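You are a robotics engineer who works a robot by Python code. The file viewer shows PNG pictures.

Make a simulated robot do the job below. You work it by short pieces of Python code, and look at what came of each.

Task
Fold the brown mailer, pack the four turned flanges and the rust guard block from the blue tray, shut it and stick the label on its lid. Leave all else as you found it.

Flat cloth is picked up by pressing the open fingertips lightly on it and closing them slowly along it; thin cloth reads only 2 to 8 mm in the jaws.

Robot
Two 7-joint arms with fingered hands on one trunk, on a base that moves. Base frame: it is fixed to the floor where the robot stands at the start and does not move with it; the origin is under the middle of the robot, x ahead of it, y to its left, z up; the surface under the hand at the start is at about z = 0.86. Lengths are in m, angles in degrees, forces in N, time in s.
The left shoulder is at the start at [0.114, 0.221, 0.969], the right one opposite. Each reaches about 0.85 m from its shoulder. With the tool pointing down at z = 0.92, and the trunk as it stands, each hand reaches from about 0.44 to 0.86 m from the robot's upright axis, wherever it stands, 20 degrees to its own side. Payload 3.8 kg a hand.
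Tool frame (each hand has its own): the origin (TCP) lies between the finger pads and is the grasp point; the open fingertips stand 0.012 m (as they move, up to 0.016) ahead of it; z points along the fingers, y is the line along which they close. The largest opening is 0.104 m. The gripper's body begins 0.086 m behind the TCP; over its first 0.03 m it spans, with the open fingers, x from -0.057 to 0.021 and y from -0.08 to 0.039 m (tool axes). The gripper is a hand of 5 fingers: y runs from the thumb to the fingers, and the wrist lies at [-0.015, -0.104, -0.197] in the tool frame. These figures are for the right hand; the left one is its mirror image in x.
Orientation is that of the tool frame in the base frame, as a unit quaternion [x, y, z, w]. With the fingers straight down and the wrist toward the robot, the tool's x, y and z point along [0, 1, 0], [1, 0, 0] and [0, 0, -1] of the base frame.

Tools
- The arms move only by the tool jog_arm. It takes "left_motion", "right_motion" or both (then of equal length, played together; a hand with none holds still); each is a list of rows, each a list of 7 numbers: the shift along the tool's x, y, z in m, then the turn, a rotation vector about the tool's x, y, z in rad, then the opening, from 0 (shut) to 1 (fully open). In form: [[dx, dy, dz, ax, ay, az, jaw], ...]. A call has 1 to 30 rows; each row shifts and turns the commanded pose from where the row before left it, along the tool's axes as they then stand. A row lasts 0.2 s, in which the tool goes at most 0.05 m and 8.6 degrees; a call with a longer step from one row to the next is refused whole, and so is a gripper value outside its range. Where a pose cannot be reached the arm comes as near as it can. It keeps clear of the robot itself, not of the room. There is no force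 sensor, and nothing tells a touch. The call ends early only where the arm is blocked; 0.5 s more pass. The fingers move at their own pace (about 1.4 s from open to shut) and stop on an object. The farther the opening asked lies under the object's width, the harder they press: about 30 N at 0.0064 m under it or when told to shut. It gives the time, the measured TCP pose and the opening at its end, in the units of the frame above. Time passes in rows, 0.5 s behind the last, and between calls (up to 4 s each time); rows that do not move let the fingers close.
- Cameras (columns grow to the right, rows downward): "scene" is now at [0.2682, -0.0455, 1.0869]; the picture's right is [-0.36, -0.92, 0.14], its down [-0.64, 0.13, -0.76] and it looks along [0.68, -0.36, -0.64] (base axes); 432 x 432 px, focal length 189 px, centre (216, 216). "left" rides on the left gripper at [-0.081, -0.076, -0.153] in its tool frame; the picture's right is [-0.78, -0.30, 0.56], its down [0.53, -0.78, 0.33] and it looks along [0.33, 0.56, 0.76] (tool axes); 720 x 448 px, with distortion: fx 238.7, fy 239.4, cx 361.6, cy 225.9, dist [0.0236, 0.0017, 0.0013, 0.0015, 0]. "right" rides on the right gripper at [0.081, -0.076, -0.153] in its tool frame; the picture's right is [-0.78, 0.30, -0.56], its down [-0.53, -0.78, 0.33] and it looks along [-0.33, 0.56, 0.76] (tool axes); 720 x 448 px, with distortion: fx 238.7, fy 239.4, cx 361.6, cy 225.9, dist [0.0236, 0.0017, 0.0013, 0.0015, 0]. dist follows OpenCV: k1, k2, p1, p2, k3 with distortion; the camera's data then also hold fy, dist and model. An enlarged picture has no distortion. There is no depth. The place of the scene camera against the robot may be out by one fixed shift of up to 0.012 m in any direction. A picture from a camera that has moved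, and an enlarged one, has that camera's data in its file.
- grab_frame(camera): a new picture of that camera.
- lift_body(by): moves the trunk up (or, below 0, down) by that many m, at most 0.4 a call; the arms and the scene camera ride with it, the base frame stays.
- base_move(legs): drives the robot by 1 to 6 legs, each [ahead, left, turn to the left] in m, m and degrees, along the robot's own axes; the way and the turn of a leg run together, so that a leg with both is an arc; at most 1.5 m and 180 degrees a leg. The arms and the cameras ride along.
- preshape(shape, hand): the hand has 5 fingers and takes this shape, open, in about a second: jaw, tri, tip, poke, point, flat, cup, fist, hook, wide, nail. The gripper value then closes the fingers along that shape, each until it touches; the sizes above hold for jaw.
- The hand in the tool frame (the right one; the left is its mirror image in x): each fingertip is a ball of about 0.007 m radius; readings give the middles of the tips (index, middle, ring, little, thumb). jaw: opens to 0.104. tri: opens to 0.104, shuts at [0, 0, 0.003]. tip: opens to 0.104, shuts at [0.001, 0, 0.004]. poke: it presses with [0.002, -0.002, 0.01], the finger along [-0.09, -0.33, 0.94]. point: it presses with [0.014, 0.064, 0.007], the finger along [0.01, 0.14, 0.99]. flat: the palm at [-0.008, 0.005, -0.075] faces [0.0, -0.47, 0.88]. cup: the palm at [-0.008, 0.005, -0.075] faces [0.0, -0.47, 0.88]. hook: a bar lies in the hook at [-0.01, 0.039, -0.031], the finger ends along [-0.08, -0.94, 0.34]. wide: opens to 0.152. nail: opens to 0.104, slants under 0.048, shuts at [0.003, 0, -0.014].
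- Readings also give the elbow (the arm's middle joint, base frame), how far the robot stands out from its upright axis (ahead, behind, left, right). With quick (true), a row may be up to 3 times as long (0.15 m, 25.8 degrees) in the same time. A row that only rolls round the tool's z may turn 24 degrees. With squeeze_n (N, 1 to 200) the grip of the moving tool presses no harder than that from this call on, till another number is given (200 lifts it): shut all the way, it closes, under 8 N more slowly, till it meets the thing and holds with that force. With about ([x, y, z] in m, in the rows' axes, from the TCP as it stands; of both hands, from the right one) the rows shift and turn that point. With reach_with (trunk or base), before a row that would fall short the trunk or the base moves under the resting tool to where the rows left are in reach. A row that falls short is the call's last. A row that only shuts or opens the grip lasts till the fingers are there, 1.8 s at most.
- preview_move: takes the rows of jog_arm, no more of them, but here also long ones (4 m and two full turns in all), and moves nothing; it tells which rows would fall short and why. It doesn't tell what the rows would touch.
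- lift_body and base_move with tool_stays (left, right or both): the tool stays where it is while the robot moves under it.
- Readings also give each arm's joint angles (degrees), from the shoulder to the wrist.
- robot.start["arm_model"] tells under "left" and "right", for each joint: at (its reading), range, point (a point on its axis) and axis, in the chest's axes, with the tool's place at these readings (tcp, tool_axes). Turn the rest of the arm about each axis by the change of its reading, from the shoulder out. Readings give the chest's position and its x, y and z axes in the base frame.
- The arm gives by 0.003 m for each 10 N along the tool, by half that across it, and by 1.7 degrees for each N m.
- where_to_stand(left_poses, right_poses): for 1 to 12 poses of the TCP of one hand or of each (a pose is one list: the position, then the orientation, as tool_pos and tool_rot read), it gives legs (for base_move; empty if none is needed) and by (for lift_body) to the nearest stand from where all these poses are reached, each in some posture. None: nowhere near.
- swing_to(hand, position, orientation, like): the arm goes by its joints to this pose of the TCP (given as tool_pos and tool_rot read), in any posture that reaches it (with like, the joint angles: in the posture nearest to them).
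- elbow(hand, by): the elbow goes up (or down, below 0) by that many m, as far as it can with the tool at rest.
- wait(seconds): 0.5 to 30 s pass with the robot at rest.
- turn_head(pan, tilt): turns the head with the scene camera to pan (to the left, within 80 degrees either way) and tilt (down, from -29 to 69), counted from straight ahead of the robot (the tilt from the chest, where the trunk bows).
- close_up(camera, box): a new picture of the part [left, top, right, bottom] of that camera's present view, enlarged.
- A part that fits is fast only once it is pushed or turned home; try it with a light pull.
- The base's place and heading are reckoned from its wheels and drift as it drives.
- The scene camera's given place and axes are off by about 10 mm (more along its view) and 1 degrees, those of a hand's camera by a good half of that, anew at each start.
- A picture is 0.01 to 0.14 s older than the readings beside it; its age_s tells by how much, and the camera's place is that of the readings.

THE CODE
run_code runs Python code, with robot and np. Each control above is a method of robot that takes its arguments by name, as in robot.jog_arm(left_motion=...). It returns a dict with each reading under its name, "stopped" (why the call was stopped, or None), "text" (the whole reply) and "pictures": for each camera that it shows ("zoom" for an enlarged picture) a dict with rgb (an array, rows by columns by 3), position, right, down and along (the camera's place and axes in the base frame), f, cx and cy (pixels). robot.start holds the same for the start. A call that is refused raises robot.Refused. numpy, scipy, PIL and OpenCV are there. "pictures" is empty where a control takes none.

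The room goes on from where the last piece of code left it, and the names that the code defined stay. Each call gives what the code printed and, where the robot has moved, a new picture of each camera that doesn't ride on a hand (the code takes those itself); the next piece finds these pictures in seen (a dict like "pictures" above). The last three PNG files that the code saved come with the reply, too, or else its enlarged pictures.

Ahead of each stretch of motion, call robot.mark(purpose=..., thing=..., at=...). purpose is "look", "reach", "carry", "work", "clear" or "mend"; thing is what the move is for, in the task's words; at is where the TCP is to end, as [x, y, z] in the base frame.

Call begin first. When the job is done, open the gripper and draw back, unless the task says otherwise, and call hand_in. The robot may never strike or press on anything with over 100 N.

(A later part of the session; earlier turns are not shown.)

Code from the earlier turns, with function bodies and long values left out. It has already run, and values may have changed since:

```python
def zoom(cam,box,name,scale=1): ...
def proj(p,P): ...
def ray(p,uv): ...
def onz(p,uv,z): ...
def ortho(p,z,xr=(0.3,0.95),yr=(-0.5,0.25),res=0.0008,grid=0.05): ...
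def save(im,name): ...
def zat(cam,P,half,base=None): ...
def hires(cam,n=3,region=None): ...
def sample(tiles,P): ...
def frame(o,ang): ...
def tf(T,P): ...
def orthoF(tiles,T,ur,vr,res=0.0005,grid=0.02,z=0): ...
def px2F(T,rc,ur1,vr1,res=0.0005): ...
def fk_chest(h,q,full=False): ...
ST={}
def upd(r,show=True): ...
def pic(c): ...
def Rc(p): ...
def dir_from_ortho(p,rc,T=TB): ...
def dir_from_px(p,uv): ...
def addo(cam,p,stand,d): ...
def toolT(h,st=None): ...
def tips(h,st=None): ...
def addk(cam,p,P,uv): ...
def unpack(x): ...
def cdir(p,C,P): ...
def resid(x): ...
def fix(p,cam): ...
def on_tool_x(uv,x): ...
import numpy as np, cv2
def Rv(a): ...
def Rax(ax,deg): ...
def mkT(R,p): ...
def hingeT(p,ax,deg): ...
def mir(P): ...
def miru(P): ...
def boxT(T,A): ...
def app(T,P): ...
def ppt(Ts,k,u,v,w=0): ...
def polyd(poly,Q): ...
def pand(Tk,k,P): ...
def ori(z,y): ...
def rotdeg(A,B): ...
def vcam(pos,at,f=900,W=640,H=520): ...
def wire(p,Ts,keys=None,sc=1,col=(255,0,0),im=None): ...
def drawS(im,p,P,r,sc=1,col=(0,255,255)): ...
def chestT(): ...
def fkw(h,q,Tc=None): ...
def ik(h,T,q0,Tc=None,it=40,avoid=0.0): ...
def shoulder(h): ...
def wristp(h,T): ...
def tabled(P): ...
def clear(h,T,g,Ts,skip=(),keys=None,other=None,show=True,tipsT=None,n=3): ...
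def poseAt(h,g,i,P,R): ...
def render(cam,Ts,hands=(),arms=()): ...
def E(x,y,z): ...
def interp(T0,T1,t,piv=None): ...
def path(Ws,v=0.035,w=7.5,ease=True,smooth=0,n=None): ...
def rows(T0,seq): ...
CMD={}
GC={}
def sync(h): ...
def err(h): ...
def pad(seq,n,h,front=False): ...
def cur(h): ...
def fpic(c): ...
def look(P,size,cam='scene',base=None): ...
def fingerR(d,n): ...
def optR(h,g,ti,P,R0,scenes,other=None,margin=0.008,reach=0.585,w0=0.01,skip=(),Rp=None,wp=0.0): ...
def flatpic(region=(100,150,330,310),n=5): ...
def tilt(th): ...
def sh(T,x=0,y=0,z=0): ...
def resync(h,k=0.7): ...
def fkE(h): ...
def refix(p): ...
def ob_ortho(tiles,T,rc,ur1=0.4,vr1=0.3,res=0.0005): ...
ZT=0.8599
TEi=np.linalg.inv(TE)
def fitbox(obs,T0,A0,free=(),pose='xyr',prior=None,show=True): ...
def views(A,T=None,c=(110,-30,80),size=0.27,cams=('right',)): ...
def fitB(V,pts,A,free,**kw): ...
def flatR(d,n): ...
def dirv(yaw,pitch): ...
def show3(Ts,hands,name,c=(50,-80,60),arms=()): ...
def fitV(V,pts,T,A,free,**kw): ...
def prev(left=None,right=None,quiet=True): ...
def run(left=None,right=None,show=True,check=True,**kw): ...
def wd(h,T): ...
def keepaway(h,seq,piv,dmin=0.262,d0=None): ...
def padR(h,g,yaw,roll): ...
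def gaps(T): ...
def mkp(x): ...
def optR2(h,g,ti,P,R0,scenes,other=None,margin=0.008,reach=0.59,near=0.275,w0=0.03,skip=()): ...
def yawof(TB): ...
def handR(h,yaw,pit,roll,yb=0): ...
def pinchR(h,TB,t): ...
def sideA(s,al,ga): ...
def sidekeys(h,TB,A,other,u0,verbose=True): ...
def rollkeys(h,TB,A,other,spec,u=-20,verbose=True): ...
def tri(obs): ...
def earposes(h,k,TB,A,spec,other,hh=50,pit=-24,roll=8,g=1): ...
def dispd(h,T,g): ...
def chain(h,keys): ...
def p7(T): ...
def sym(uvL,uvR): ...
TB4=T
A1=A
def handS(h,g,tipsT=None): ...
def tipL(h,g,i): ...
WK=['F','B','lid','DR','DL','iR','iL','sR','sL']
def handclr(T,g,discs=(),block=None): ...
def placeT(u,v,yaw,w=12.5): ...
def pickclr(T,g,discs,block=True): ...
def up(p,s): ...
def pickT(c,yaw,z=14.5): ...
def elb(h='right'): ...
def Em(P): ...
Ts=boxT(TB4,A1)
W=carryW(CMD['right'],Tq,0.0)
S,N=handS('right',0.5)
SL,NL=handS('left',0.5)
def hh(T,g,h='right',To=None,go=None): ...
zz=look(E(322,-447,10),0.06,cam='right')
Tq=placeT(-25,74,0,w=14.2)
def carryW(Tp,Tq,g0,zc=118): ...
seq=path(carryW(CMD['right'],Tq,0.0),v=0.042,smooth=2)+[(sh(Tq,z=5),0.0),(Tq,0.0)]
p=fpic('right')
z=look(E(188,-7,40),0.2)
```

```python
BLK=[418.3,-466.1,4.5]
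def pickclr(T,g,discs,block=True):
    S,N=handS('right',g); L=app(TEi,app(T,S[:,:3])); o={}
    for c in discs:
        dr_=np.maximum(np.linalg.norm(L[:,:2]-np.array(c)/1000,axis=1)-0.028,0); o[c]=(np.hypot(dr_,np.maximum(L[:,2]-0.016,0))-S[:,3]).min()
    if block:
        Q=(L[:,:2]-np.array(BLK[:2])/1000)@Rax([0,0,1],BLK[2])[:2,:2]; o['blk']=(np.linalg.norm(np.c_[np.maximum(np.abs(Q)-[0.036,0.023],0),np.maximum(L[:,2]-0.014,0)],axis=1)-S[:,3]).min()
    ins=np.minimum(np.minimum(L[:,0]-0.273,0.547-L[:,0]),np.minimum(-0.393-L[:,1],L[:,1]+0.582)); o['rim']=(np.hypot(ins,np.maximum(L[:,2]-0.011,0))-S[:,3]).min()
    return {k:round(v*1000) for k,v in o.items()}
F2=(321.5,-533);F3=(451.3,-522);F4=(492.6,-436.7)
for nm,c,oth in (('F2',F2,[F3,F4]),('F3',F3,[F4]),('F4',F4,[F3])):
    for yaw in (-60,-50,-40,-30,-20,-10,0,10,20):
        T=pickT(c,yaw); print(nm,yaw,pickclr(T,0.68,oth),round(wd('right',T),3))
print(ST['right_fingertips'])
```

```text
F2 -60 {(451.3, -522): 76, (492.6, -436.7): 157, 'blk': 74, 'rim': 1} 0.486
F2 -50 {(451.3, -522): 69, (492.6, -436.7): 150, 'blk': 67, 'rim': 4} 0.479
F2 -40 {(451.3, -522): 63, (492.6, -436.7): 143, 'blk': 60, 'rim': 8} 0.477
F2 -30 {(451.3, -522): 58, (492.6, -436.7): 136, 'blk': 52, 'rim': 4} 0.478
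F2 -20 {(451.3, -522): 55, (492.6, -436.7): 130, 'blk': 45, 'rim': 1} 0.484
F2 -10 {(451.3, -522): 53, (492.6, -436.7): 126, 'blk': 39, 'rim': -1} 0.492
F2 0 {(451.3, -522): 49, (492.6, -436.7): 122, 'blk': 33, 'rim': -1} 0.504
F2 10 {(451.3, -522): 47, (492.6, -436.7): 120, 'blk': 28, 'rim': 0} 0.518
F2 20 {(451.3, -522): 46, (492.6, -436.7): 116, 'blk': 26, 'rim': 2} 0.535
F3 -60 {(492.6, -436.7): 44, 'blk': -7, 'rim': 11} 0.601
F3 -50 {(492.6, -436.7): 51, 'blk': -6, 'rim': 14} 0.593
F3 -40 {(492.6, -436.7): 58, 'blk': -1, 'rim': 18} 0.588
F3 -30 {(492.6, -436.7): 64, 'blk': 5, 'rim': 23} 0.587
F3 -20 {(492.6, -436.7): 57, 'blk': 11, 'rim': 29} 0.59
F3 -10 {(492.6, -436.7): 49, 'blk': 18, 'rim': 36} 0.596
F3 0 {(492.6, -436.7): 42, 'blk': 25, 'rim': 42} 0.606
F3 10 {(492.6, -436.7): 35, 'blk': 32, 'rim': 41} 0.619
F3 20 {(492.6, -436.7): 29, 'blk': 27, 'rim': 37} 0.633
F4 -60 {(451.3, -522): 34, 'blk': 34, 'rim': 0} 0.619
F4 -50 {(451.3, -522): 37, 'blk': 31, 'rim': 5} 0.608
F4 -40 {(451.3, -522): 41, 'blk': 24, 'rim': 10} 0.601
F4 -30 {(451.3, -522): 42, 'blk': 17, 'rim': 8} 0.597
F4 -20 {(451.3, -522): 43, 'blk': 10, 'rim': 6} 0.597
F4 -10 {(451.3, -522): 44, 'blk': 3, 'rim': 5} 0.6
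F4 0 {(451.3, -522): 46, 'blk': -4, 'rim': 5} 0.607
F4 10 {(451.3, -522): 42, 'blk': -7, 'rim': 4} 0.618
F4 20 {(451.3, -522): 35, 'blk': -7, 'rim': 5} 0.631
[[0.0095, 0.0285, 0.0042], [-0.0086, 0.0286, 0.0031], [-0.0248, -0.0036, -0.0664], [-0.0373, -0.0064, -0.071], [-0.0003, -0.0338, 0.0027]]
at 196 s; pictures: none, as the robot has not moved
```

```python
def backW(Tq,Tp,g0,g1,zc=110):
    a=Em(Tp[:3,3]); b=Em(Tq[:3,3])
    def mid(t,x,y,z): return mkT(interp(Tp,Tq,t)[:3,:3],E(x,y,z))
    return [(Tq,g0),(sh(Tq,z=68),g0),(mid(0.9,min(b[0]+10,180),min(b[1]-35,-60),zc),g0),(mid(0.55,195,-260,zc+4),g1),(mid(0.15,a[0]-0.3*(a[0]-190),a[1]+45,88),g1),(sh(Tp,z=42),g1),(sh(Tp,z=24),g1)]
T2=pickT(F2,-40,14.0)
robot.mark(purpose='clear',thing='first flange',at=[float(x) for x in sh(CMD['right'],z=70)[:3,3]])
r=run(right=[(CMD['right'],0.62)],check=False,show=False)
seq=path(backW(CMD['right'],T2,0.62,0.70),v=0.045,smooth=2)
print(len(seq),min(handclr(T,g) for T,g in seq),min(wd('right',T) for T,g in seq), ST['right_grip_width'])
robot.mark(purpose='reach',thing='second flange',at=[float(x) for x in T2[:3,3]])
r=run(right=seq); err('right'); print(elb())
p=fpic('right'); up(p,1.5).save('b.png'); z=look(E(188,-7,40),0.2); save(wire(z,Ts,sc=2),'a.png')
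```

```text
18 9.155392367572698 0.27523021352225663 0.0657
every row is in reach
left off(E mm) [0. 0. 0.] rot(E deg) [0. 0. 0.] grip 0.0509 [32.6, 57.8, 1.6, 117.1, 112.2, -102.8, -51.1]
right off(E mm) [-0.2 -0.9 -0.6] rot(E deg) [-0.   0.3  0.1] grip 0.0735 [91.5, 78.4, -82.4, 91.2, 57.2, -67.6, 58.7]
[ -95. -522.  244.]
at 201 s; pictures: scene, b.png, a.png
```

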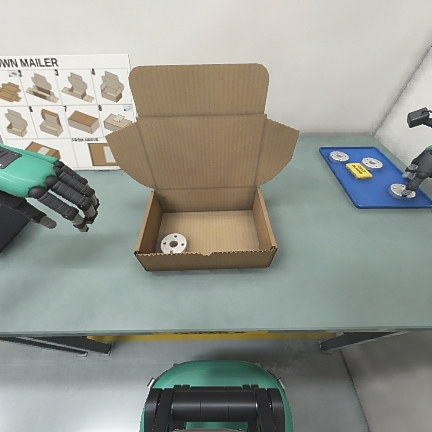

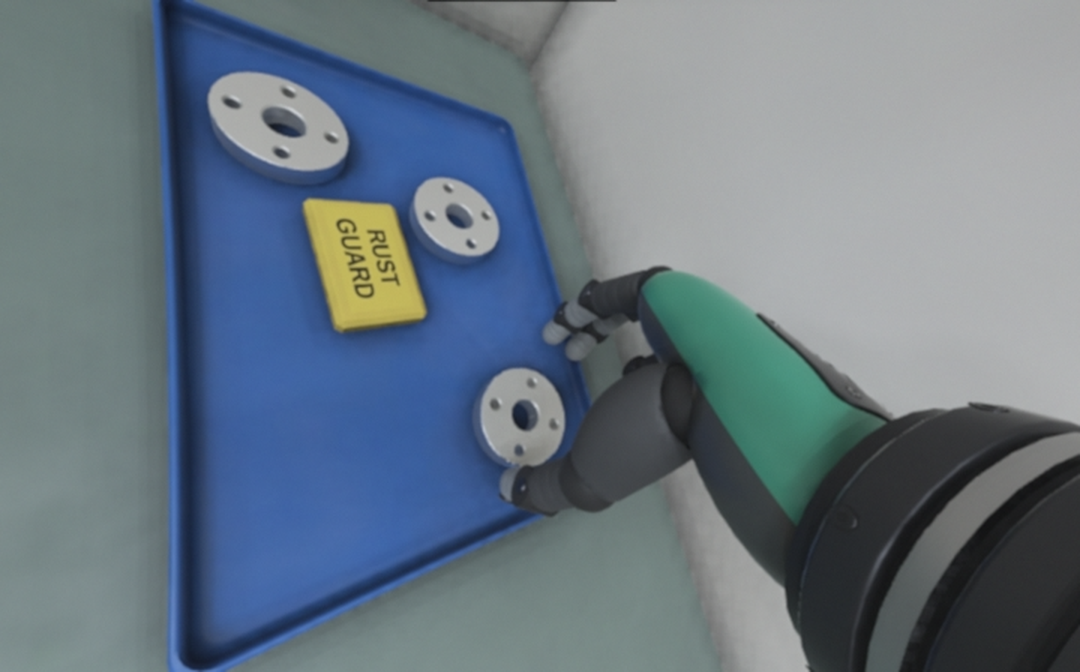

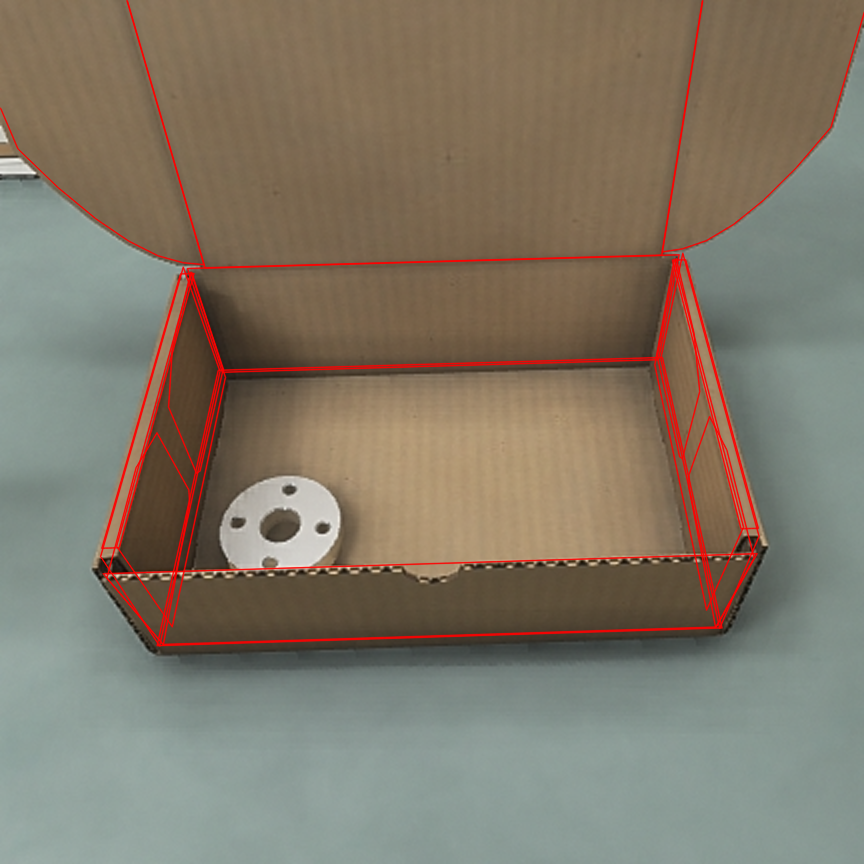

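```python
c=Em(onz(p,np.array((525,415))/1.5,ZT+0.016)); print(c)
def Bm(P): return np.round(app(np.linalg.inv(TB4),np.array(P))*1000,1)
print('in box',Bm(onz(z,np.array((280,525))/2,ZT+0.0165)))
assert np.hypot(c[0]-F2[0],c[1]-F2[1])<4
T2=pickT((c[0]-0.3,c[1]+0.8),-40,14.0)
r=run(right=[(sh(T2,z=9),0.70),(T2,0.70),(T2,0.0)],check=False,squeeze_n=20); err('right')
print(np.round(app(TEi,tips('right'))*1000,1))
zz=look(E(c[0],c[1],10),0.06,cam='right'); up(zz,1.0).save('a.png')
```

```text
[ 322.4 -533.4   16. ]
in box [-31.1  72.4  14.9]
left off(E mm) [-0.2  0.  -0.4] rot(E deg) [0. 0. 0.] grip 0.0509 [32.5, 57.8, 1.6, 117.1, 112.2, -102.8, -51.2]
right off(E mm) [ 1.3 -1.2  1.9] rot(E deg) [-0.2  0.  -0. ] grip 0.0551 [89.1, 78.0, -83.1, 90.9, 55.6, -64.9, 60.8]
[[ 353.  -546.8   11.9]
 [ 341.1 -560.2   11.8]
 [ 301.8 -548.4   71.4]
 [ 293.6 -556.8   78.1]
 [ 292.9 -507.8   12.3]]
at 203 s; pictures: scene, a.png
```

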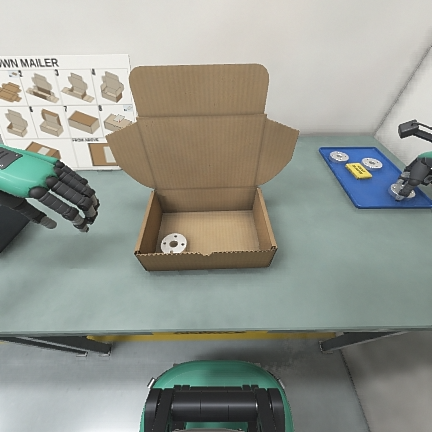

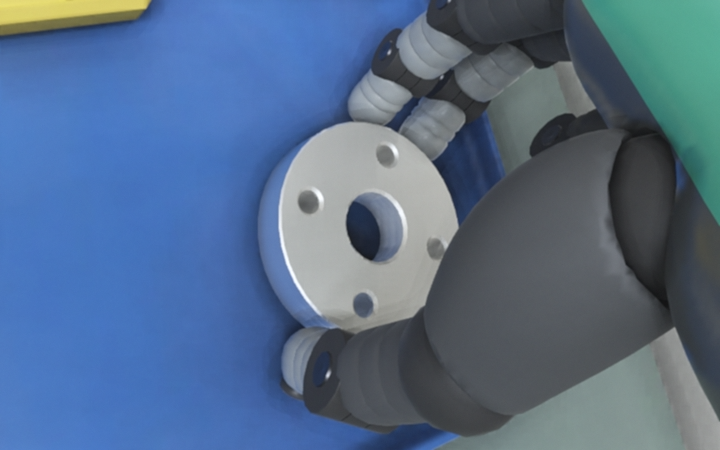

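```python
Tq=placeT(-24,-20,-10,w=14.8)
seq=path(carryW(CMD['right'],Tq,0.0),v=0.042,smooth=2)+[(sh(Tq,z=5),0.0),(Tq,0.0)]
print(len(seq),min(handclr(T,0.55,[(-28,73)]) for T,g in seq),handclr(Tq,0.66,[(-28,73)]),min(wd('right',T) for T,g in seq))
robot.mark(purpose='carry',thing='second flange',at=[float(x) for x in Tq[:3,3]])
assert prev(right=seq)
r=run(right=seq[:2],check=False); print(ST['right_grip_width'])
p=fpic('right'); up(p,1.0).save('b.png')
```

```text
19 10.423452118215883 8.249448347032564 0.2817659503577838
every row is in reach
left off(E mm) [ 0.1 -0.1 -0.4] rot(E deg) [ 0.1  0.1 -0. ] grip 0.0509 [32.5, 57.8, 1.6, 117.1, 112.2, -102.8, -51.1]
right off(E mm) [-0.8 -1.8  1.7] rot(E deg) [ 0.2  0.3 -0.1] grip 0.0263 [91.9, 82.3, -79.4, 99.1, 58.6, -71.1, 58.2]
0.0263
at 205 s; pictures: scene, b.png
```

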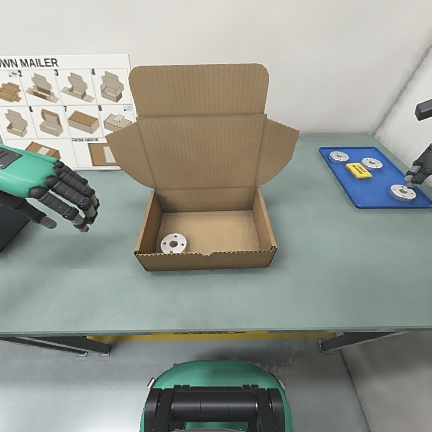

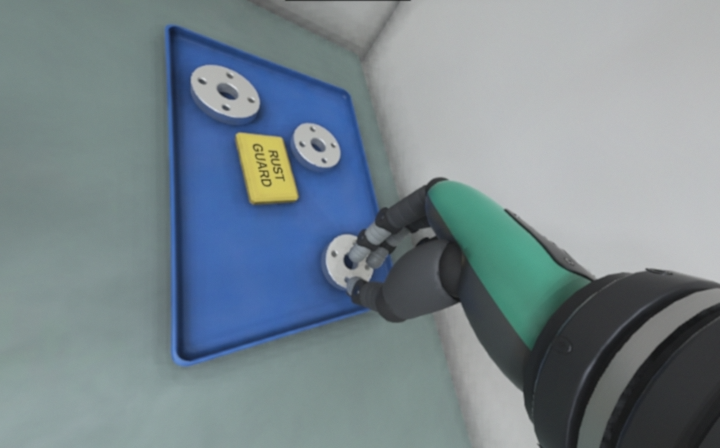

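```python
zz=look(E(322,-533,12),0.07,cam='right'); up(zz,1.5).save('a.png')
z=look(E(322,-533,10),0.07); up(z,2).save('b.png')
print(Em(toolT('right')[:3,3]))
```

```text
[ 301.1 -513.3   61.5]
at 205 s; pictures: a.png, b.png
```

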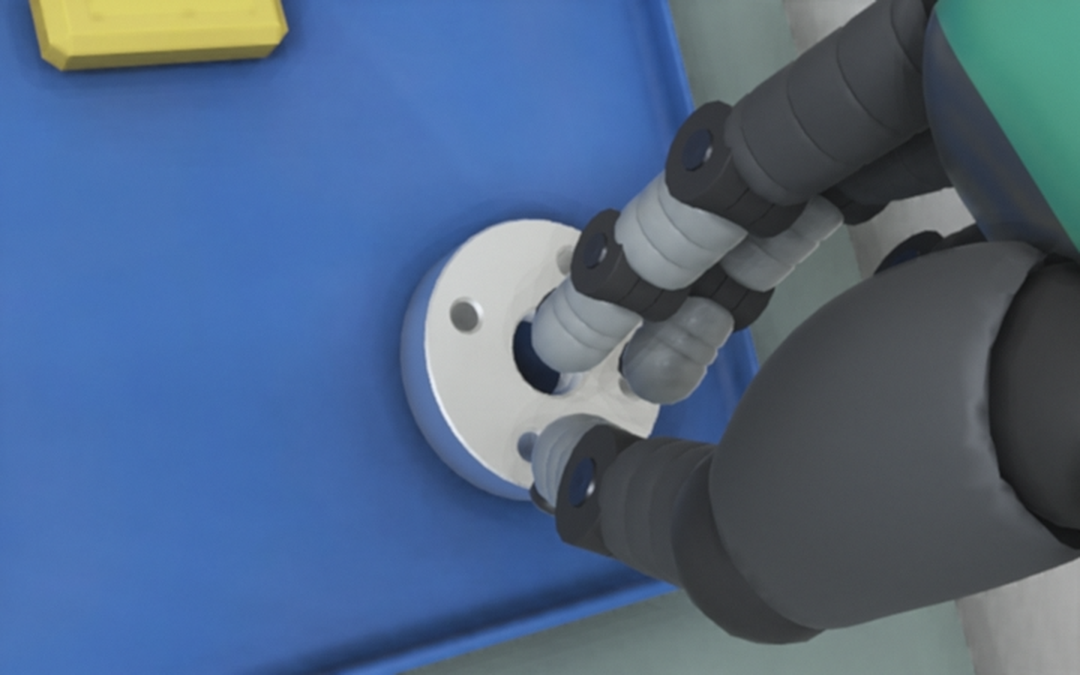

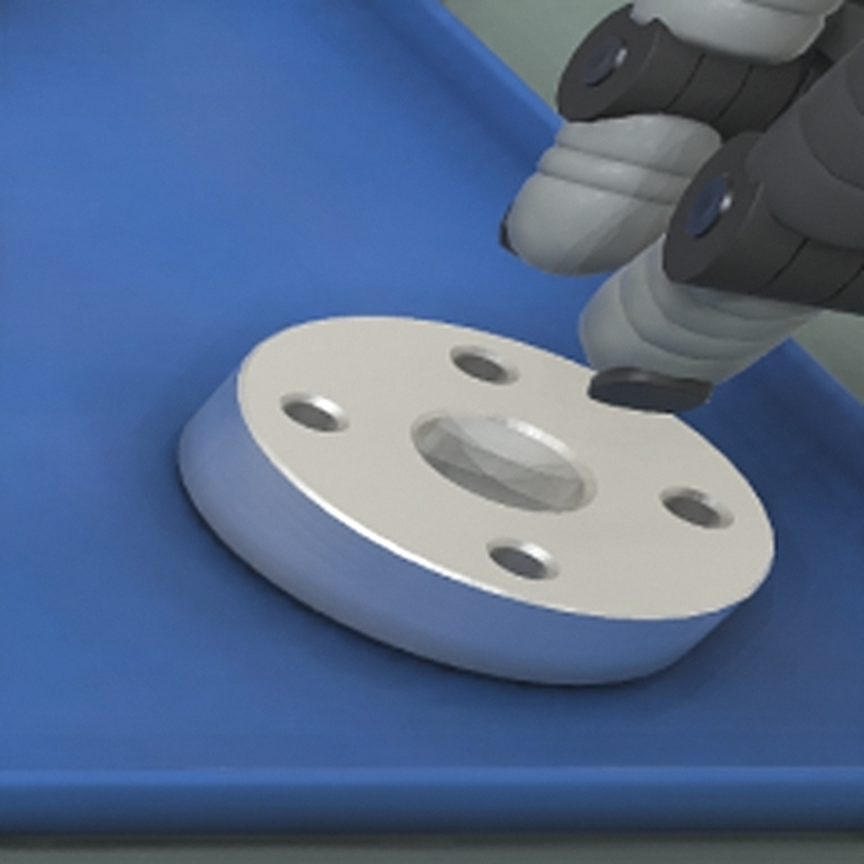

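```python
c=Em(onz(zz,np.array((551,338))/1.5,ZT+0.016)); print(c)
T2=pickT((322.0,-532.6),-40,14.8)
robot.mark(purpose='mend',thing='second flange',at=[float(x) for x in T2[:3,3]])
T0=CMD['right']
seq=[(interp(T0,sh(T2,z=32),t),0.68) for t in (0.25,0.55,0.85,1.0)]+[(sh(T2,z=z_),0.68) for z_ in (18,6,0)]
r=run(right=seq,check=False); err('right')
def grip(h='right',lim=0.0505,sq=22,n=5):
    for i in range(n):
        run(**{h:[(CMD[h],0.0)]},check=False,show=False,squeeze_n=sq); w=ST[h+'_grip_width']; print(w,ST['t'],end=' | ')
        if w<lim: break
    print(); return w
if ST['right_grip_width']>0.064: grip()
err('right'); print(np.round(app(TEi,tips('right'))*1000,1))
zz=look(E(c[0],c[1],10),0.06,cam='right'); up(zz,1.0).save('a.png')
```

```text
[ 321.4 -532.6   16. ]
left off(E mm) [-0.2 -0.1 -0.2] rot(E deg) [0. 0. 0.] grip 0.0509 [32.5, 57.8, 1.6, 117.1, 112.2, -102.8, -51.1]
right off(E mm) [-1.2  0.   1.9] rot(E deg) [-0.1  0.2 -0.1] grip 0.0726 [87.3, 78.0, -80.9, 90.9, 55.5, -65.7, 60.6]
0.0542 208.7 | 0.046 209.4 | 
[[ 343.7 -538.9   11.8]
 [ 333.6 -555.8   13.4]
 [ 299.4 -547.2   76. ]
 [ 292.5 -554.4   81.5]
 [ 290.6 -506.5   13.4]]
at 209 s; pictures: scene, a.png
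```

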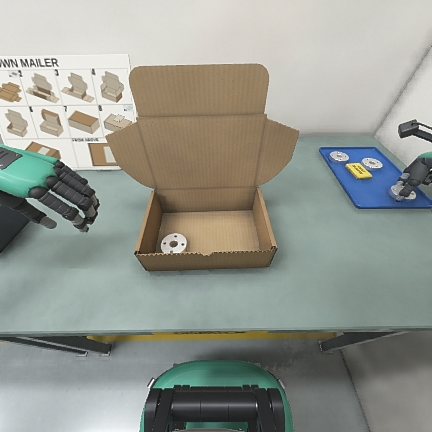

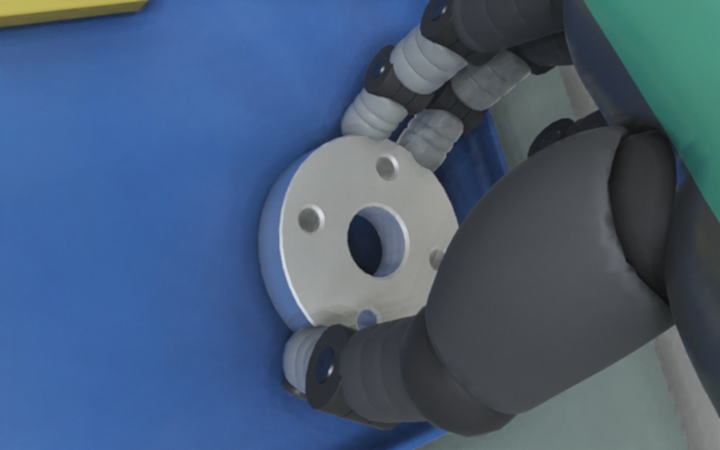

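```python
Tq=placeT(-23,-20,-10,w=14.5)
seq=path(carryW(CMD['right'],Tq,0.0),v=0.042,smooth=2)+[(sh(Tq,z=5),0.0),(Tq,0.0)]
robot.mark(purpose='carry',thing='second flange',at=[float(x) for x in Tq[:3,3]])
r=run(right=seq); print(elb())
p=fpic('right'); save(wire(p,Ts,sc=1.5),'b.png')
```

```text
every row is in reach
left off(E mm) [ 0.1 -0.1 -0.4] rot(E deg) [-0.   0.1 -0. ] grip 0.0509 [32.5, 57.8, 1.6, 117.1, 112.2, -102.8, -51.2]
right off(E mm) [-0.5  1.2  1.5] rot(E deg) [0.2 0.3 0.1] grip 0.0431 [97.1, 28.5, -94.3, 128.8, 49.2, -98.9, 107.1]
[  88. -356.  234.]
at 214 s; pictures: scene, b.png
```

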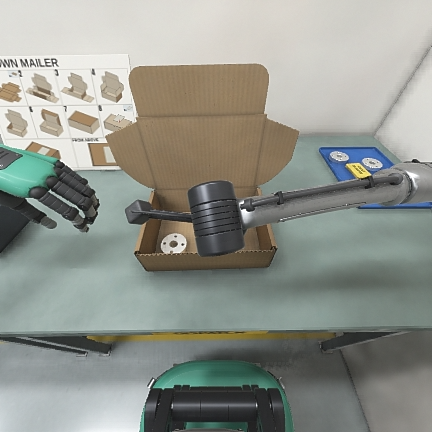

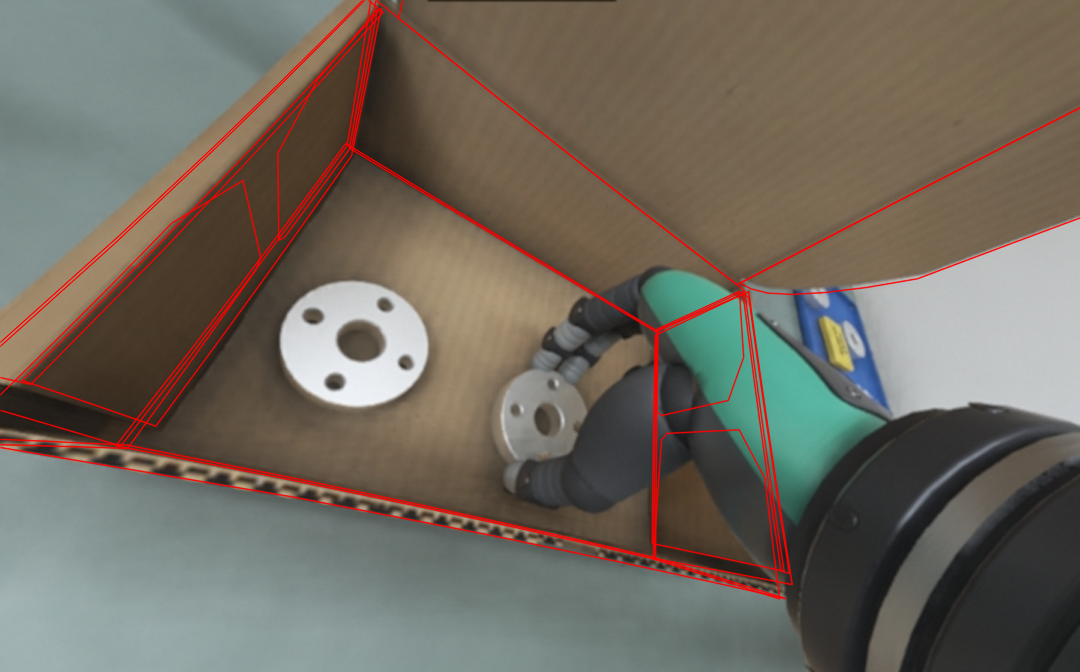

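```python
print('F1',Bm(onz(p,np.array((361,340))/1.5,ZT+0.0165)),'F2',Bm(onz(p,np.array((547,418))/1.5,ZT+0.0165)))
T4=pickT(F4,-32,14.8)
def backW(Tq,Tp,g0,g1,zc=110):
    a=Em(Tp[:3,3]); b=Em(Tq[:3,3])
    def mid(t,x,y,z): return mkT(interp(Tp,Tq,t)[:3,:3],E(x,y,z))
    return [(Tq,g0),(sh(Tq,z=72),g0),(mid(0.9,min(b[0]+10,180),min(b[1]-35,-60),zc),g0),(mid(0.55,195,-250,zc+4),g1),(mid(0.3,290,-370,95),g1),(mid(0.05,a[0]-35,a[1]+8,66),g1),(sh(Tp,z=24),g1)]
seq=path(backW(CMD['right'],T4,0.62,0.68),v=0.045,smooth=2)
print(len(seq),min(handclr(T,g) for T,g in seq),min(wd('right',T) for T,g in seq))
assert prev(right=seq+[(T4,0.68)])
robot.mark(purpose='clear',thing='second flange',at=[float(x) for x in sh(CMD['right'],z=70)[:3,3]])
r=run(right=[(CMD['right'],0.62)],check=False,show=False); print(ST['right_grip_width'])
robot.mark(purpose='reach',thing='third flange',at=[float(x) for x in T4[:3,3]])
r=run(right=seq,check=False); print(elb())
p=fpic('right'); up(p,1.5).save('b.png'); z=look(E(188,-7,40),0.2); save(wire(z,Ts,sc=2),'a.png')
```

```text
F1 [-25.8  74.3  14.9] F2 [-28.8 -22.7  14.9]
17 12.206767460096627 0.2819521729284408
every row is in reach
0.0669
left off(E mm) [ 0.   0.  -0.4] rot(E deg) [-0.   0.1 -0. ] grip 0.0509 [33.0, 57.9, 1.7, 117.2, 112.6, -102.9, -50.8]
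right off(E mm) [ 0.8  0.5 -0.9] rot(E deg) [-0.1  0.2  0. ] grip 0.0701 [97.5, 38.3, -85.6, 44.7, 61.7, -61.8, 44.2]
[  66. -396.  239.]
at 220 s; pictures: scene, b.png, a.png
```

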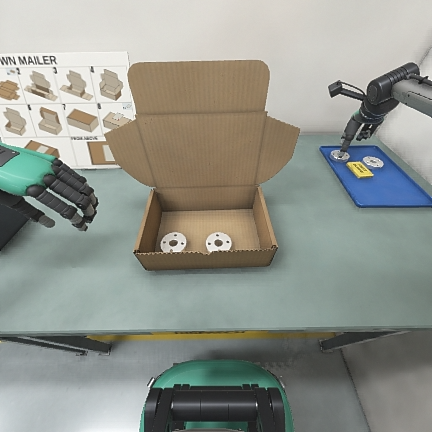

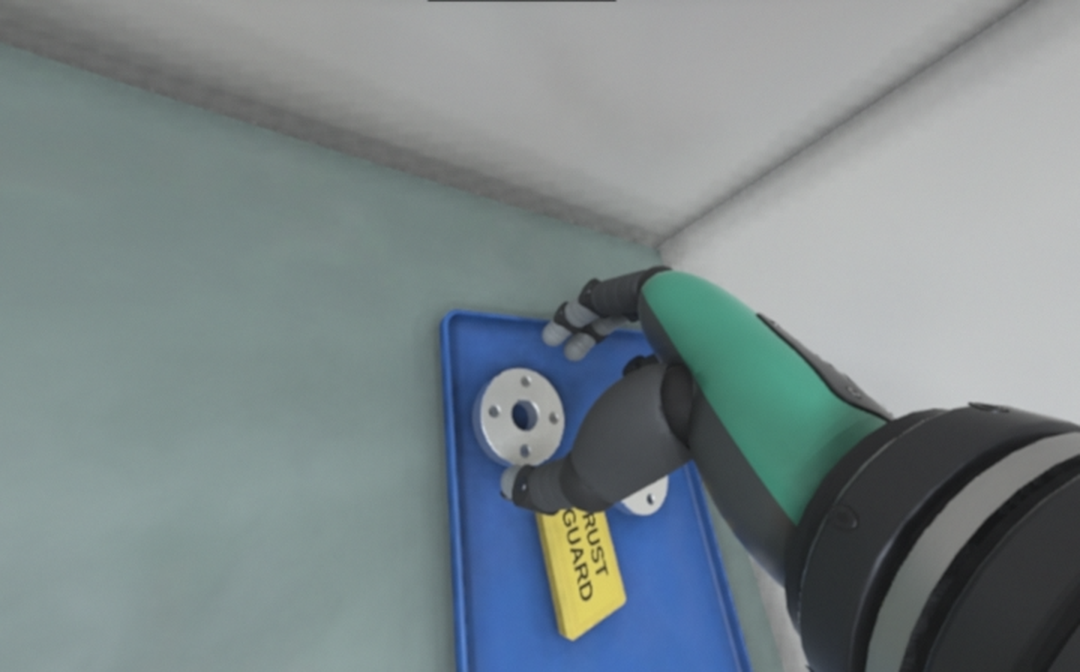

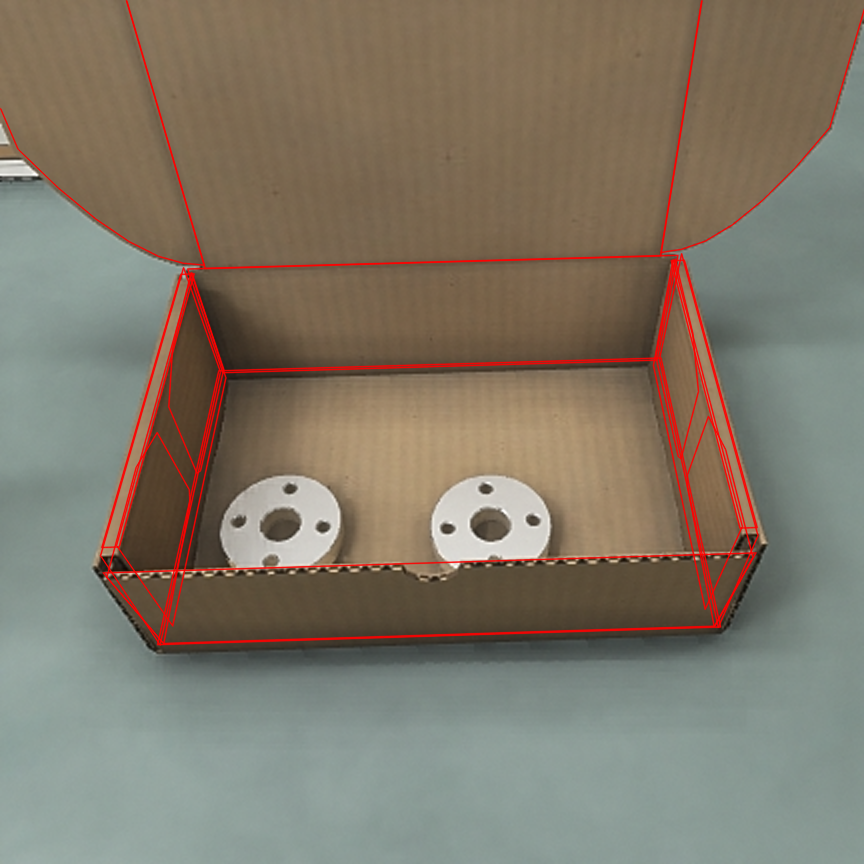

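```python
c=Em(onz(p,np.array((524,414))/1.5,ZT+0.016)); print(c)
assert np.hypot(c[0]-F4[0],c[1]-F4[1])<4
T4=pickT((c[0]-0.3,c[1]),-32,14.8)
r=run(right=[(sh(T4,z=9),0.68),(T4,0.68)],check=False); grip(); err('right')
zz=look(E(c[0],c[1],10),0.06,cam='right'); up(zz,1.0).save('a.png')
D=[(-26,74),(-29,-23)]
for u in (13,16,19,22):
  for yaw in (-15,0,15): print(u,yaw,round(handclr(placeT(u,25,yaw,14.5),0.65,D)),round(handclr(placeT(u,25,yaw,60),0.65,D)),round(handclr(placeT(u,25,yaw,90),0.65,D)))
```

```text
[ 494.2 -436.    16. ]
left off(E mm) [-0.1  0.1 -0.3] rot(E deg) [0. 0. 0.] grip 0.0509 [33.0, 57.9, 1.7, 117.2, 112.5, -102.9, -50.8]
right off(E mm) [ 0.6 -0.2  1.2] rot(E deg) [-0.1  0.2  0. ] grip 0.0701 [95.2, 37.7, -85.5, 44.0, 60.8, -59.7, 45.2]
0.0522 222.1 | 0.0446 222.8 | 
13 -15 4 15 17
13 0 8 11 13
13 15 1 10 12
16 -15 4 12 14
16 0 5 8 10
16 15 2 7 9
19 -15 5 9 11
19 0 2 5 7
19 15 1 4 6
22 -15 4 6 8
22 0 -1 2 4
22 15 -2 1 3
at 223 s; pictures: scene, a.png
```

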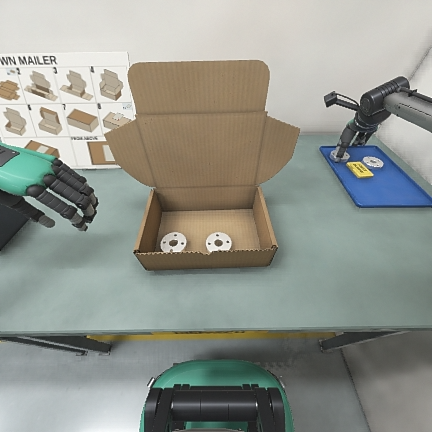

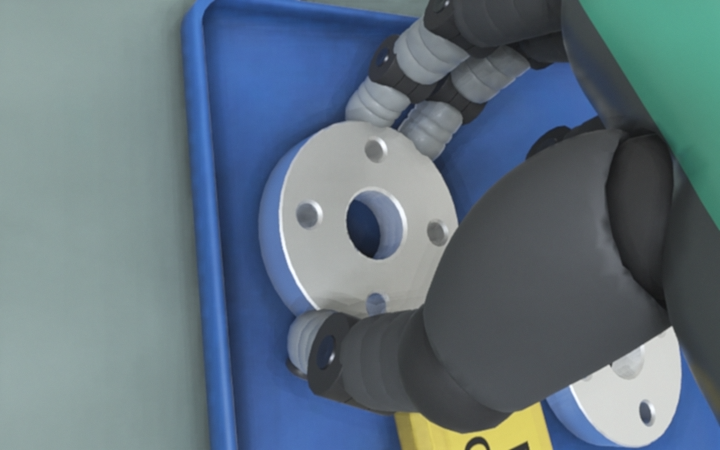

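```python
cc=onz(zz,np.array((377,222)),ZT+0.016); off=app(np.linalg.inv(toolT('right')),cc)*1000; print(np.round(off,1))
def carryW(Tp,Tq,g0,zc=118):
    a=Em(Tp[:3,3]); b=Em(Tq[:3,3])
    def mid(t,x,y,z): return mkT(interp(Tp,Tq,t)[:3,:3],E(x,y,z))
    return [(Tp,g0),(sh(Tp,z=35),g0),(mid(0.05,a[0]-40,a[1]+12,75),g0),(mid(0.25,290,-370,102),g0),(mid(0.5,195,-255,zc+4),g0),(mid(0.9,min(b[0],185),min(b[1]-35,-60),zc),g0),(sh(Tq,z=72),g0),(sh(Tq,z=14),g0)]
Tq=placeT(13,26,-8,w=14.2)
seq=path(carryW(CMD['right'],Tq,0.0),v=0.042,smooth=2)+[(sh(Tq,z=5),0.0),(Tq,0.0)]
print(len(seq),[round(handclr(T,0.52,D)) for T,g in seq],handclr(Tq,0.63,D),min(wd('right',T) for T,g in seq))
fc=Bm(app(Tq,off/1000)); print(fc,[np.hypot(fc[0]-d[0],fc[1]-d[1]) for d in D])
robot.mark(purpose='carry',thing='third flange',at=[float(x) for x in Tq[:3,3]])
r=run(right=seq); print(elb())
p=fpic('right'); save(wire(p,Ts,sc=1.5),'b.png')
```

```text
[-0.6 -0.4 -0.1]
21 [195, 178, 148, 119, 94, 76, 73, 83, 99, 78, 51, 40, 34, 27, 32, 27, 20, 14, 13, 10, 9] 8.292676437439052 0.2844034667873093
[12.5 25.5 14.3] [np.float64(61.92333970321691), np.float64(63.83181025162924)]
every row is in reach
left off(E mm) [ 0.1  0.  -0.4] rot(E deg) [0. 0. 0.] grip 0.0509 [32.5, 57.6, 1.6, 117.1, 112.1, -102.9, -51.1]
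right off(E mm) [-1.4  2.3  0.2] rot(E deg) [0.1 0.2 0.1] grip 0.0438 [98.3, 19.4, -94.6, 116.3, 50.2, -94.8, 103.3]
[ 105. -310.  239.]
at 227 s; pictures: scene, b.png
```

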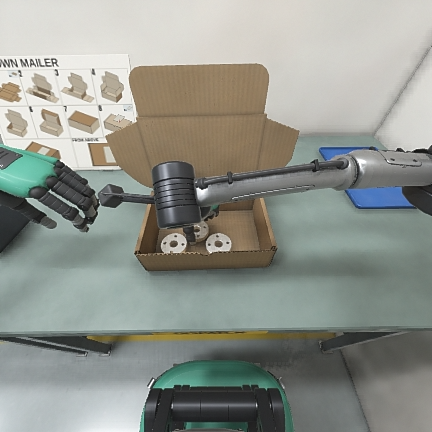

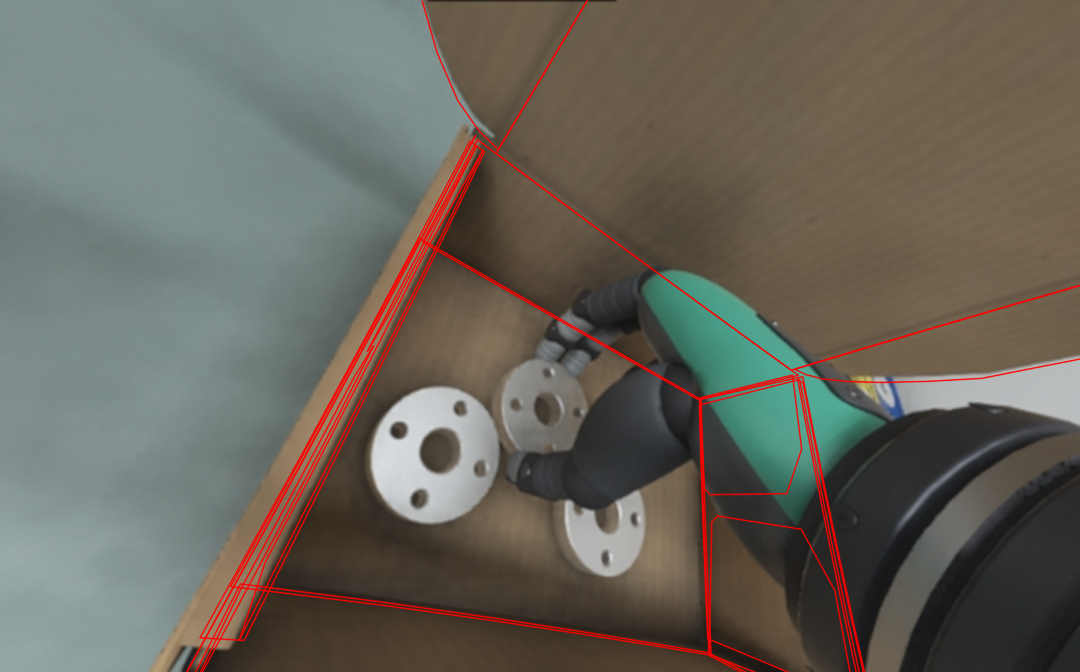

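```python
T3=pickT(F3,-17,14.8)
def backW(Tq,Tp,g0,g1,zc=110):
    a=Em(Tp[:3,3]); b=Em(Tq[:3,3])
    def mid(t,x,y,z): return mkT(interp(Tp,Tq,t)[:3,:3],E(x,y,z))
    return [(Tq,g0),(sh(Tq,z=72),g0),(mid(0.9,min(b[0]+10,182),min(b[1]-35,-60),zc),g0),(mid(0.55,195,-250,zc+4),g1),(mid(0.3,290,-385,95),g1),(mid(0.05,a[0]-30,a[1]+22,66),g1),(sh(Tp,z=24),g1)]
seq=path(backW(CMD['right'],T3,0.60,0.68),v=0.045,smooth=2)
print(len(seq),min(handclr(T,g) for T,g in seq),min(wd('right',T) for T,g in seq),pickclr(T3,0.68,[]))
assert prev(right=seq+[(T3,0.68)])
robot.mark(purpose='clear',thing='third flange',at=[float(x) for x in sh(CMD['right'],z=70)[:3,3]])
r=run(right=[(CMD['right'],0.60)],check=False,show=False); print(ST['right_grip_width'])
assert ST['right_grip_width']>0.06
robot.mark(purpose='reach',thing='fourth flange',at=[float(x) for x in T3[:3,3]])
r=run(right=seq,check=False); print(elb())
p=fpic('right'); up(p,1.5).save('b.png'); z=look(E(188,-7,40),0.2); save(wire(z,Ts,sc=2),'a.png')
```

```text
18 11.71905732526127 0.2800096725142452 {'blk': 13, 'rim': 31}
every row is in reach
0.0637
left off(E mm) [ 0.2 -0.  -0.4] rot(E deg) [ 0.1  0.  -0. ] grip 0.0509 [32.4, 57.6, 1.6, 117.1, 112.0, -102.8, -51.2]
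right off(E mm) [-2.1  0.6  1. ] rot(E deg) [ 0.2  0.5 -0.1] grip 0.0723 [94.9, 51.9, -81.8, 48.3, 75.8, -55.1, 15.7]
[  25. -450.  236.]
at 233 s; pictures: scene, b.png, a.png
```

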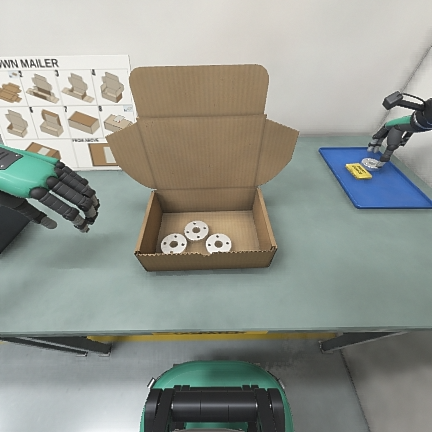

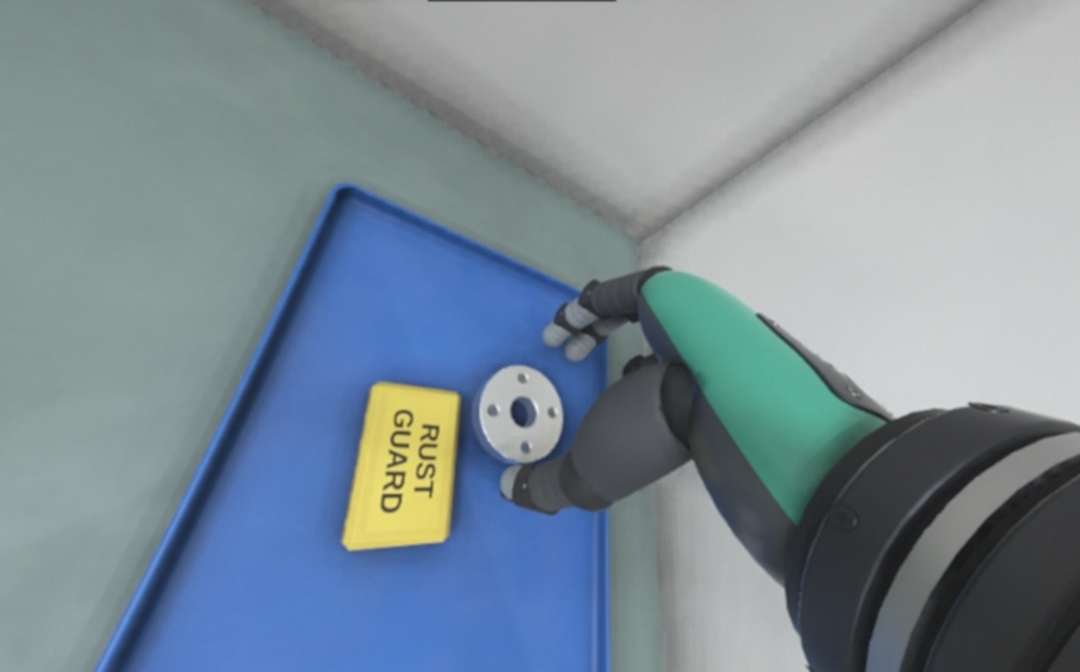

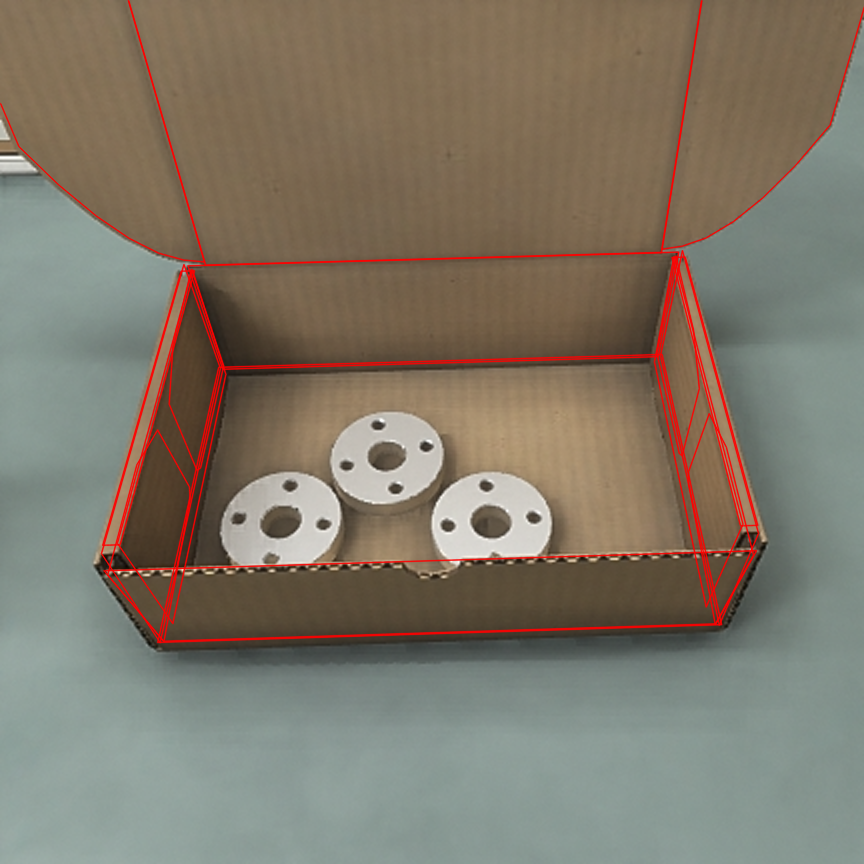

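```python
c=Em(onz(p,np.array((523,411))/1.5,ZT+0.016)); print(c)
bc=np.array([Em(onz(p,np.array(px)/1.5,ZT+0.011)) for px in ((374,382),(461,392),(447,543),(342,547))]); print(bc,bc.mean(0))
print('third',Bm(onz(z,np.array((387,456))/2,ZT+0.0165)))
assert np.hypot(c[0]-F3[0],c[1]-F3[1])<4
T3=pickT((c[0]-0.3,c[1]),-17,14.8)
r=run(right=[(sh(T3,z=9),0.68),(T3,0.68)],check=False); grip(); err('right')
zz=look(E(c[0],c[1],10),0.06,cam='right'); up(zz,1.0).save('a.png')
D=[(-26,74),(-29,-23),(11,28)]
for u,v in ((13,-68),(16,-66),(10,-70)):
  for yaw in (-30,-15,0,15,30,45): print(u,v,yaw,[round(handclr(placeT(u,v,yaw,w),0.63,D)) for w in (14.5,40,60,90)],round(wd('right',placeT(u,v,yaw,14.5)),3))
```

```text
[ 452.4 -519.3   16. ]
[[ 451.5 -438.2   11. ]
 [ 456.5 -482.1   11. ]
 [ 385.  -488.2   11. ]
 [ 383.  -444.2   11. ]] [ 419.    -463.175   11.   ]
third [ 4.6 24.9 14.9]
left off(E mm) [-0.3  0.2 -0.4] rot(E deg) [0. 0. 0.] grip 0.0509 [32.4, 57.6, 1.6, 117.1, 112.0, -102.8, -51.2]
right off(E mm) [-1.6 -0.4  0.6] rot(E deg) [ 0.1  0.1 -0.1] grip 0.0721 [92.1, 51.5, -81.7, 48.1, 75.2, -52.2, 16.5]
0.0531 235.8 | 0.0454 236.5 | 
13 -68 -30 [-10, -1, 8, 16] 0.351
13 -68 -15 [-10, 2, 15, 17] 0.331
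13 -68 0 [-6, 3, 11, 13] 0.318
13 -68 15 [1, 5, 10, 12] 0.314
13 -68 30 [4, 8, 13, 15] 0.32
13 -68 45 [8, 9, 10, 14] 0.334
16 -66 -30 [-9, 1, 10, 17] 0.355
16 -66 -15 [-8, 2, 12, 14] 0.335
16 -66 0 [-4, 4, 8, 10] 0.322
16 -66 15 [3, 6, 7, 9] 0.318
16 -66 30 [6, 8, 10, 12] 0.323
16 -66 45 [6, 8, 9, 11] 0.337
10 -70 -30 [-8, -3, 6, 14] 0.347
10 -70 -15 [-9, 2, 14, 20] 0.327
10 -70 0 [-8, 2, 14, 16] 0.315
10 -70 15 [-1, 3, 13, 15] 0.311
10 -70 30 [2, 6, 16, 18] 0.316
10 -70 45 [6, 7, 8, 14] 0.33
at 236 s; pictures: scene, a.png
```

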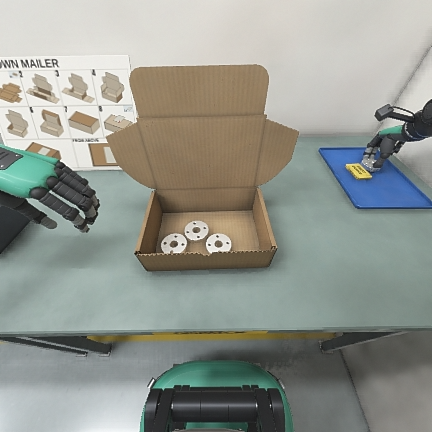

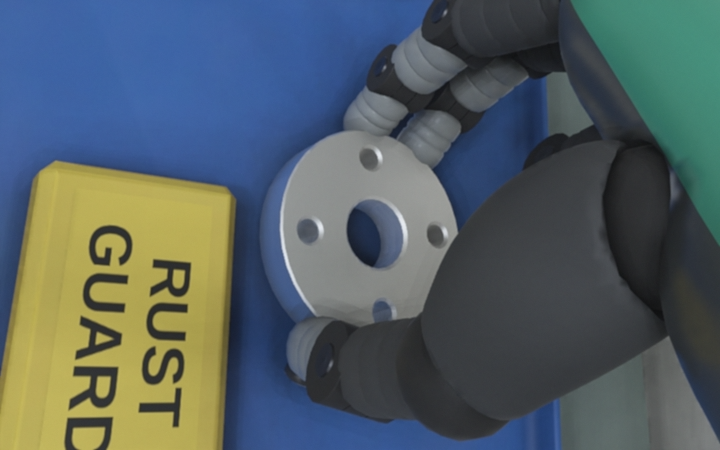

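```python
cc=onz(zz,np.array((378,234)),ZT+0.016); off=app(np.linalg.inv(toolT('right')),cc)*1000; print(np.round(off,1))
def loadclr(T,pts):
    P=app(T,pts/1000); return min(pand(Ts[k],k,P).min() for k in WK)*1000
ring=np.array([[off[0]+28*np.cos(a),off[1]+28*np.sin(a),z_] for a in np.linspace(0,6.28,16) for z_ in (0,14)])
Tp=CMD['right']; Tq=placeT(15,-67,42,w=14.2); a=Em(Tp[:3,3]); b=Em(Tq[:3,3])
def mid(t,x,y,z): return mkT(interp(Tp,Tq,t)[:3,:3],E(x,y,z))
W=[(Tp,0),(sh(Tp,z=35),0),(mid(0.05,a[0]-40,a[1]+25,75),0),(mid(0.25,290,-385,102),0),(mid(0.55,200,-255,120),0),(mid(0.92,192,-110,120),0),(mid(1,b[0]-3,b[1]+3,104),0),(sh(Tq,y=2,z=60),0),(sh(Tq,z=14),0)]
seq=path(W,v=0.042,smooth=2)+[(sh(Tq,z=5),0.0),(Tq,0.0)]
print(len(seq),[(round(handclr(T,0.52,D)),round(loadclr(T,ring))) for T,g in seq],handclr(Tq,0.62,D),min(wd('right',T) for T,g in seq))
fc=Bm(app(Tq,off/1000)); print(fc,[np.hypot(fc[0]-d[0],fc[1]-d[1]) for d in D])
assert min(loadclr(T,ring) for T,g in seq)>8
robot.mark(purpose='carry',thing='fourth flange',at=[float(x) for x in Tq[:3,3]])
r=run(right=seq); print(elb())
p=fpic('right'); save(wire(p,Ts,sc=1.5),'b.png')
```

```text
[-1.8 -1.1  0.7]
20 [(233, 365), (209, 335), (183, 303), (161, 271), (142, 238), (129, 205), (126, 173), (131, 142), (110, 115), (76, 89), (50, 71), (24, 56), (26, 31), (23, 20), (11, 6), (10, 11), (10, 20), (9, 19), (8, 19), (8, 19)] 7.750195621944188 0.3000706655530193
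[ 15.4 -69.   13.5] [np.float64(148.87229426592444), np.float64(63.93246436670496), np.float64(97.0997425331293)]
Traceback (most recent call last):
  File "code113", line 11, in <module>
    assert min(loadclr(T,ring) for T,g in seq)>8
           ^^^^^^^^^^^^^^^^^^^^^^^^^^^^^^^^^^^^^
AssertionError
at 236 s; pictures: none, as the robot has not moved
```

```python
W=[(Tp,0),(sh(Tp,z=35),0),(mid(0.05,a[0]-40,a[1]+25,75),0),(mid(0.25,290,-385,105),0),(mid(0.55,200,-255,126),0),(mid(0.92,192,-110,130),0),(mid(1,b[0]-3,b[1]+4,120),0),(sh(Tq,y=3,z=60),0),(sh(Tq,z=14),0)]
seq=path(W,v=0.042,smooth=2)+[(sh(Tq,z=5),0.0),(Tq,0.0)]
fine=[interp(seq[i][0],seq[i+1][0],t) for i in range(len(seq)-1) for t in (0,0.5)]
m=min(loadclr(T,ring) for T in fine); print(len(seq),m,min(handclr(T,0.52,D) for T in fine))
assert m>9
robot.mark(purpose='carry',thing='fourth flange',at=[float(x) for x in Tq[:3,3]])
r=run(right=seq); print(elb())
p=fpic('right'); save(wire(p,Ts,sc=1.5),'b.png')
```

```text
20 5.381310864695773 7.839499275015413
Traceback (most recent call last):
  File "code114", line 5, in <module>
    assert m>9
           ^^^
AssertionError
at 236 s; pictures: none, as the robot has not moved
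```

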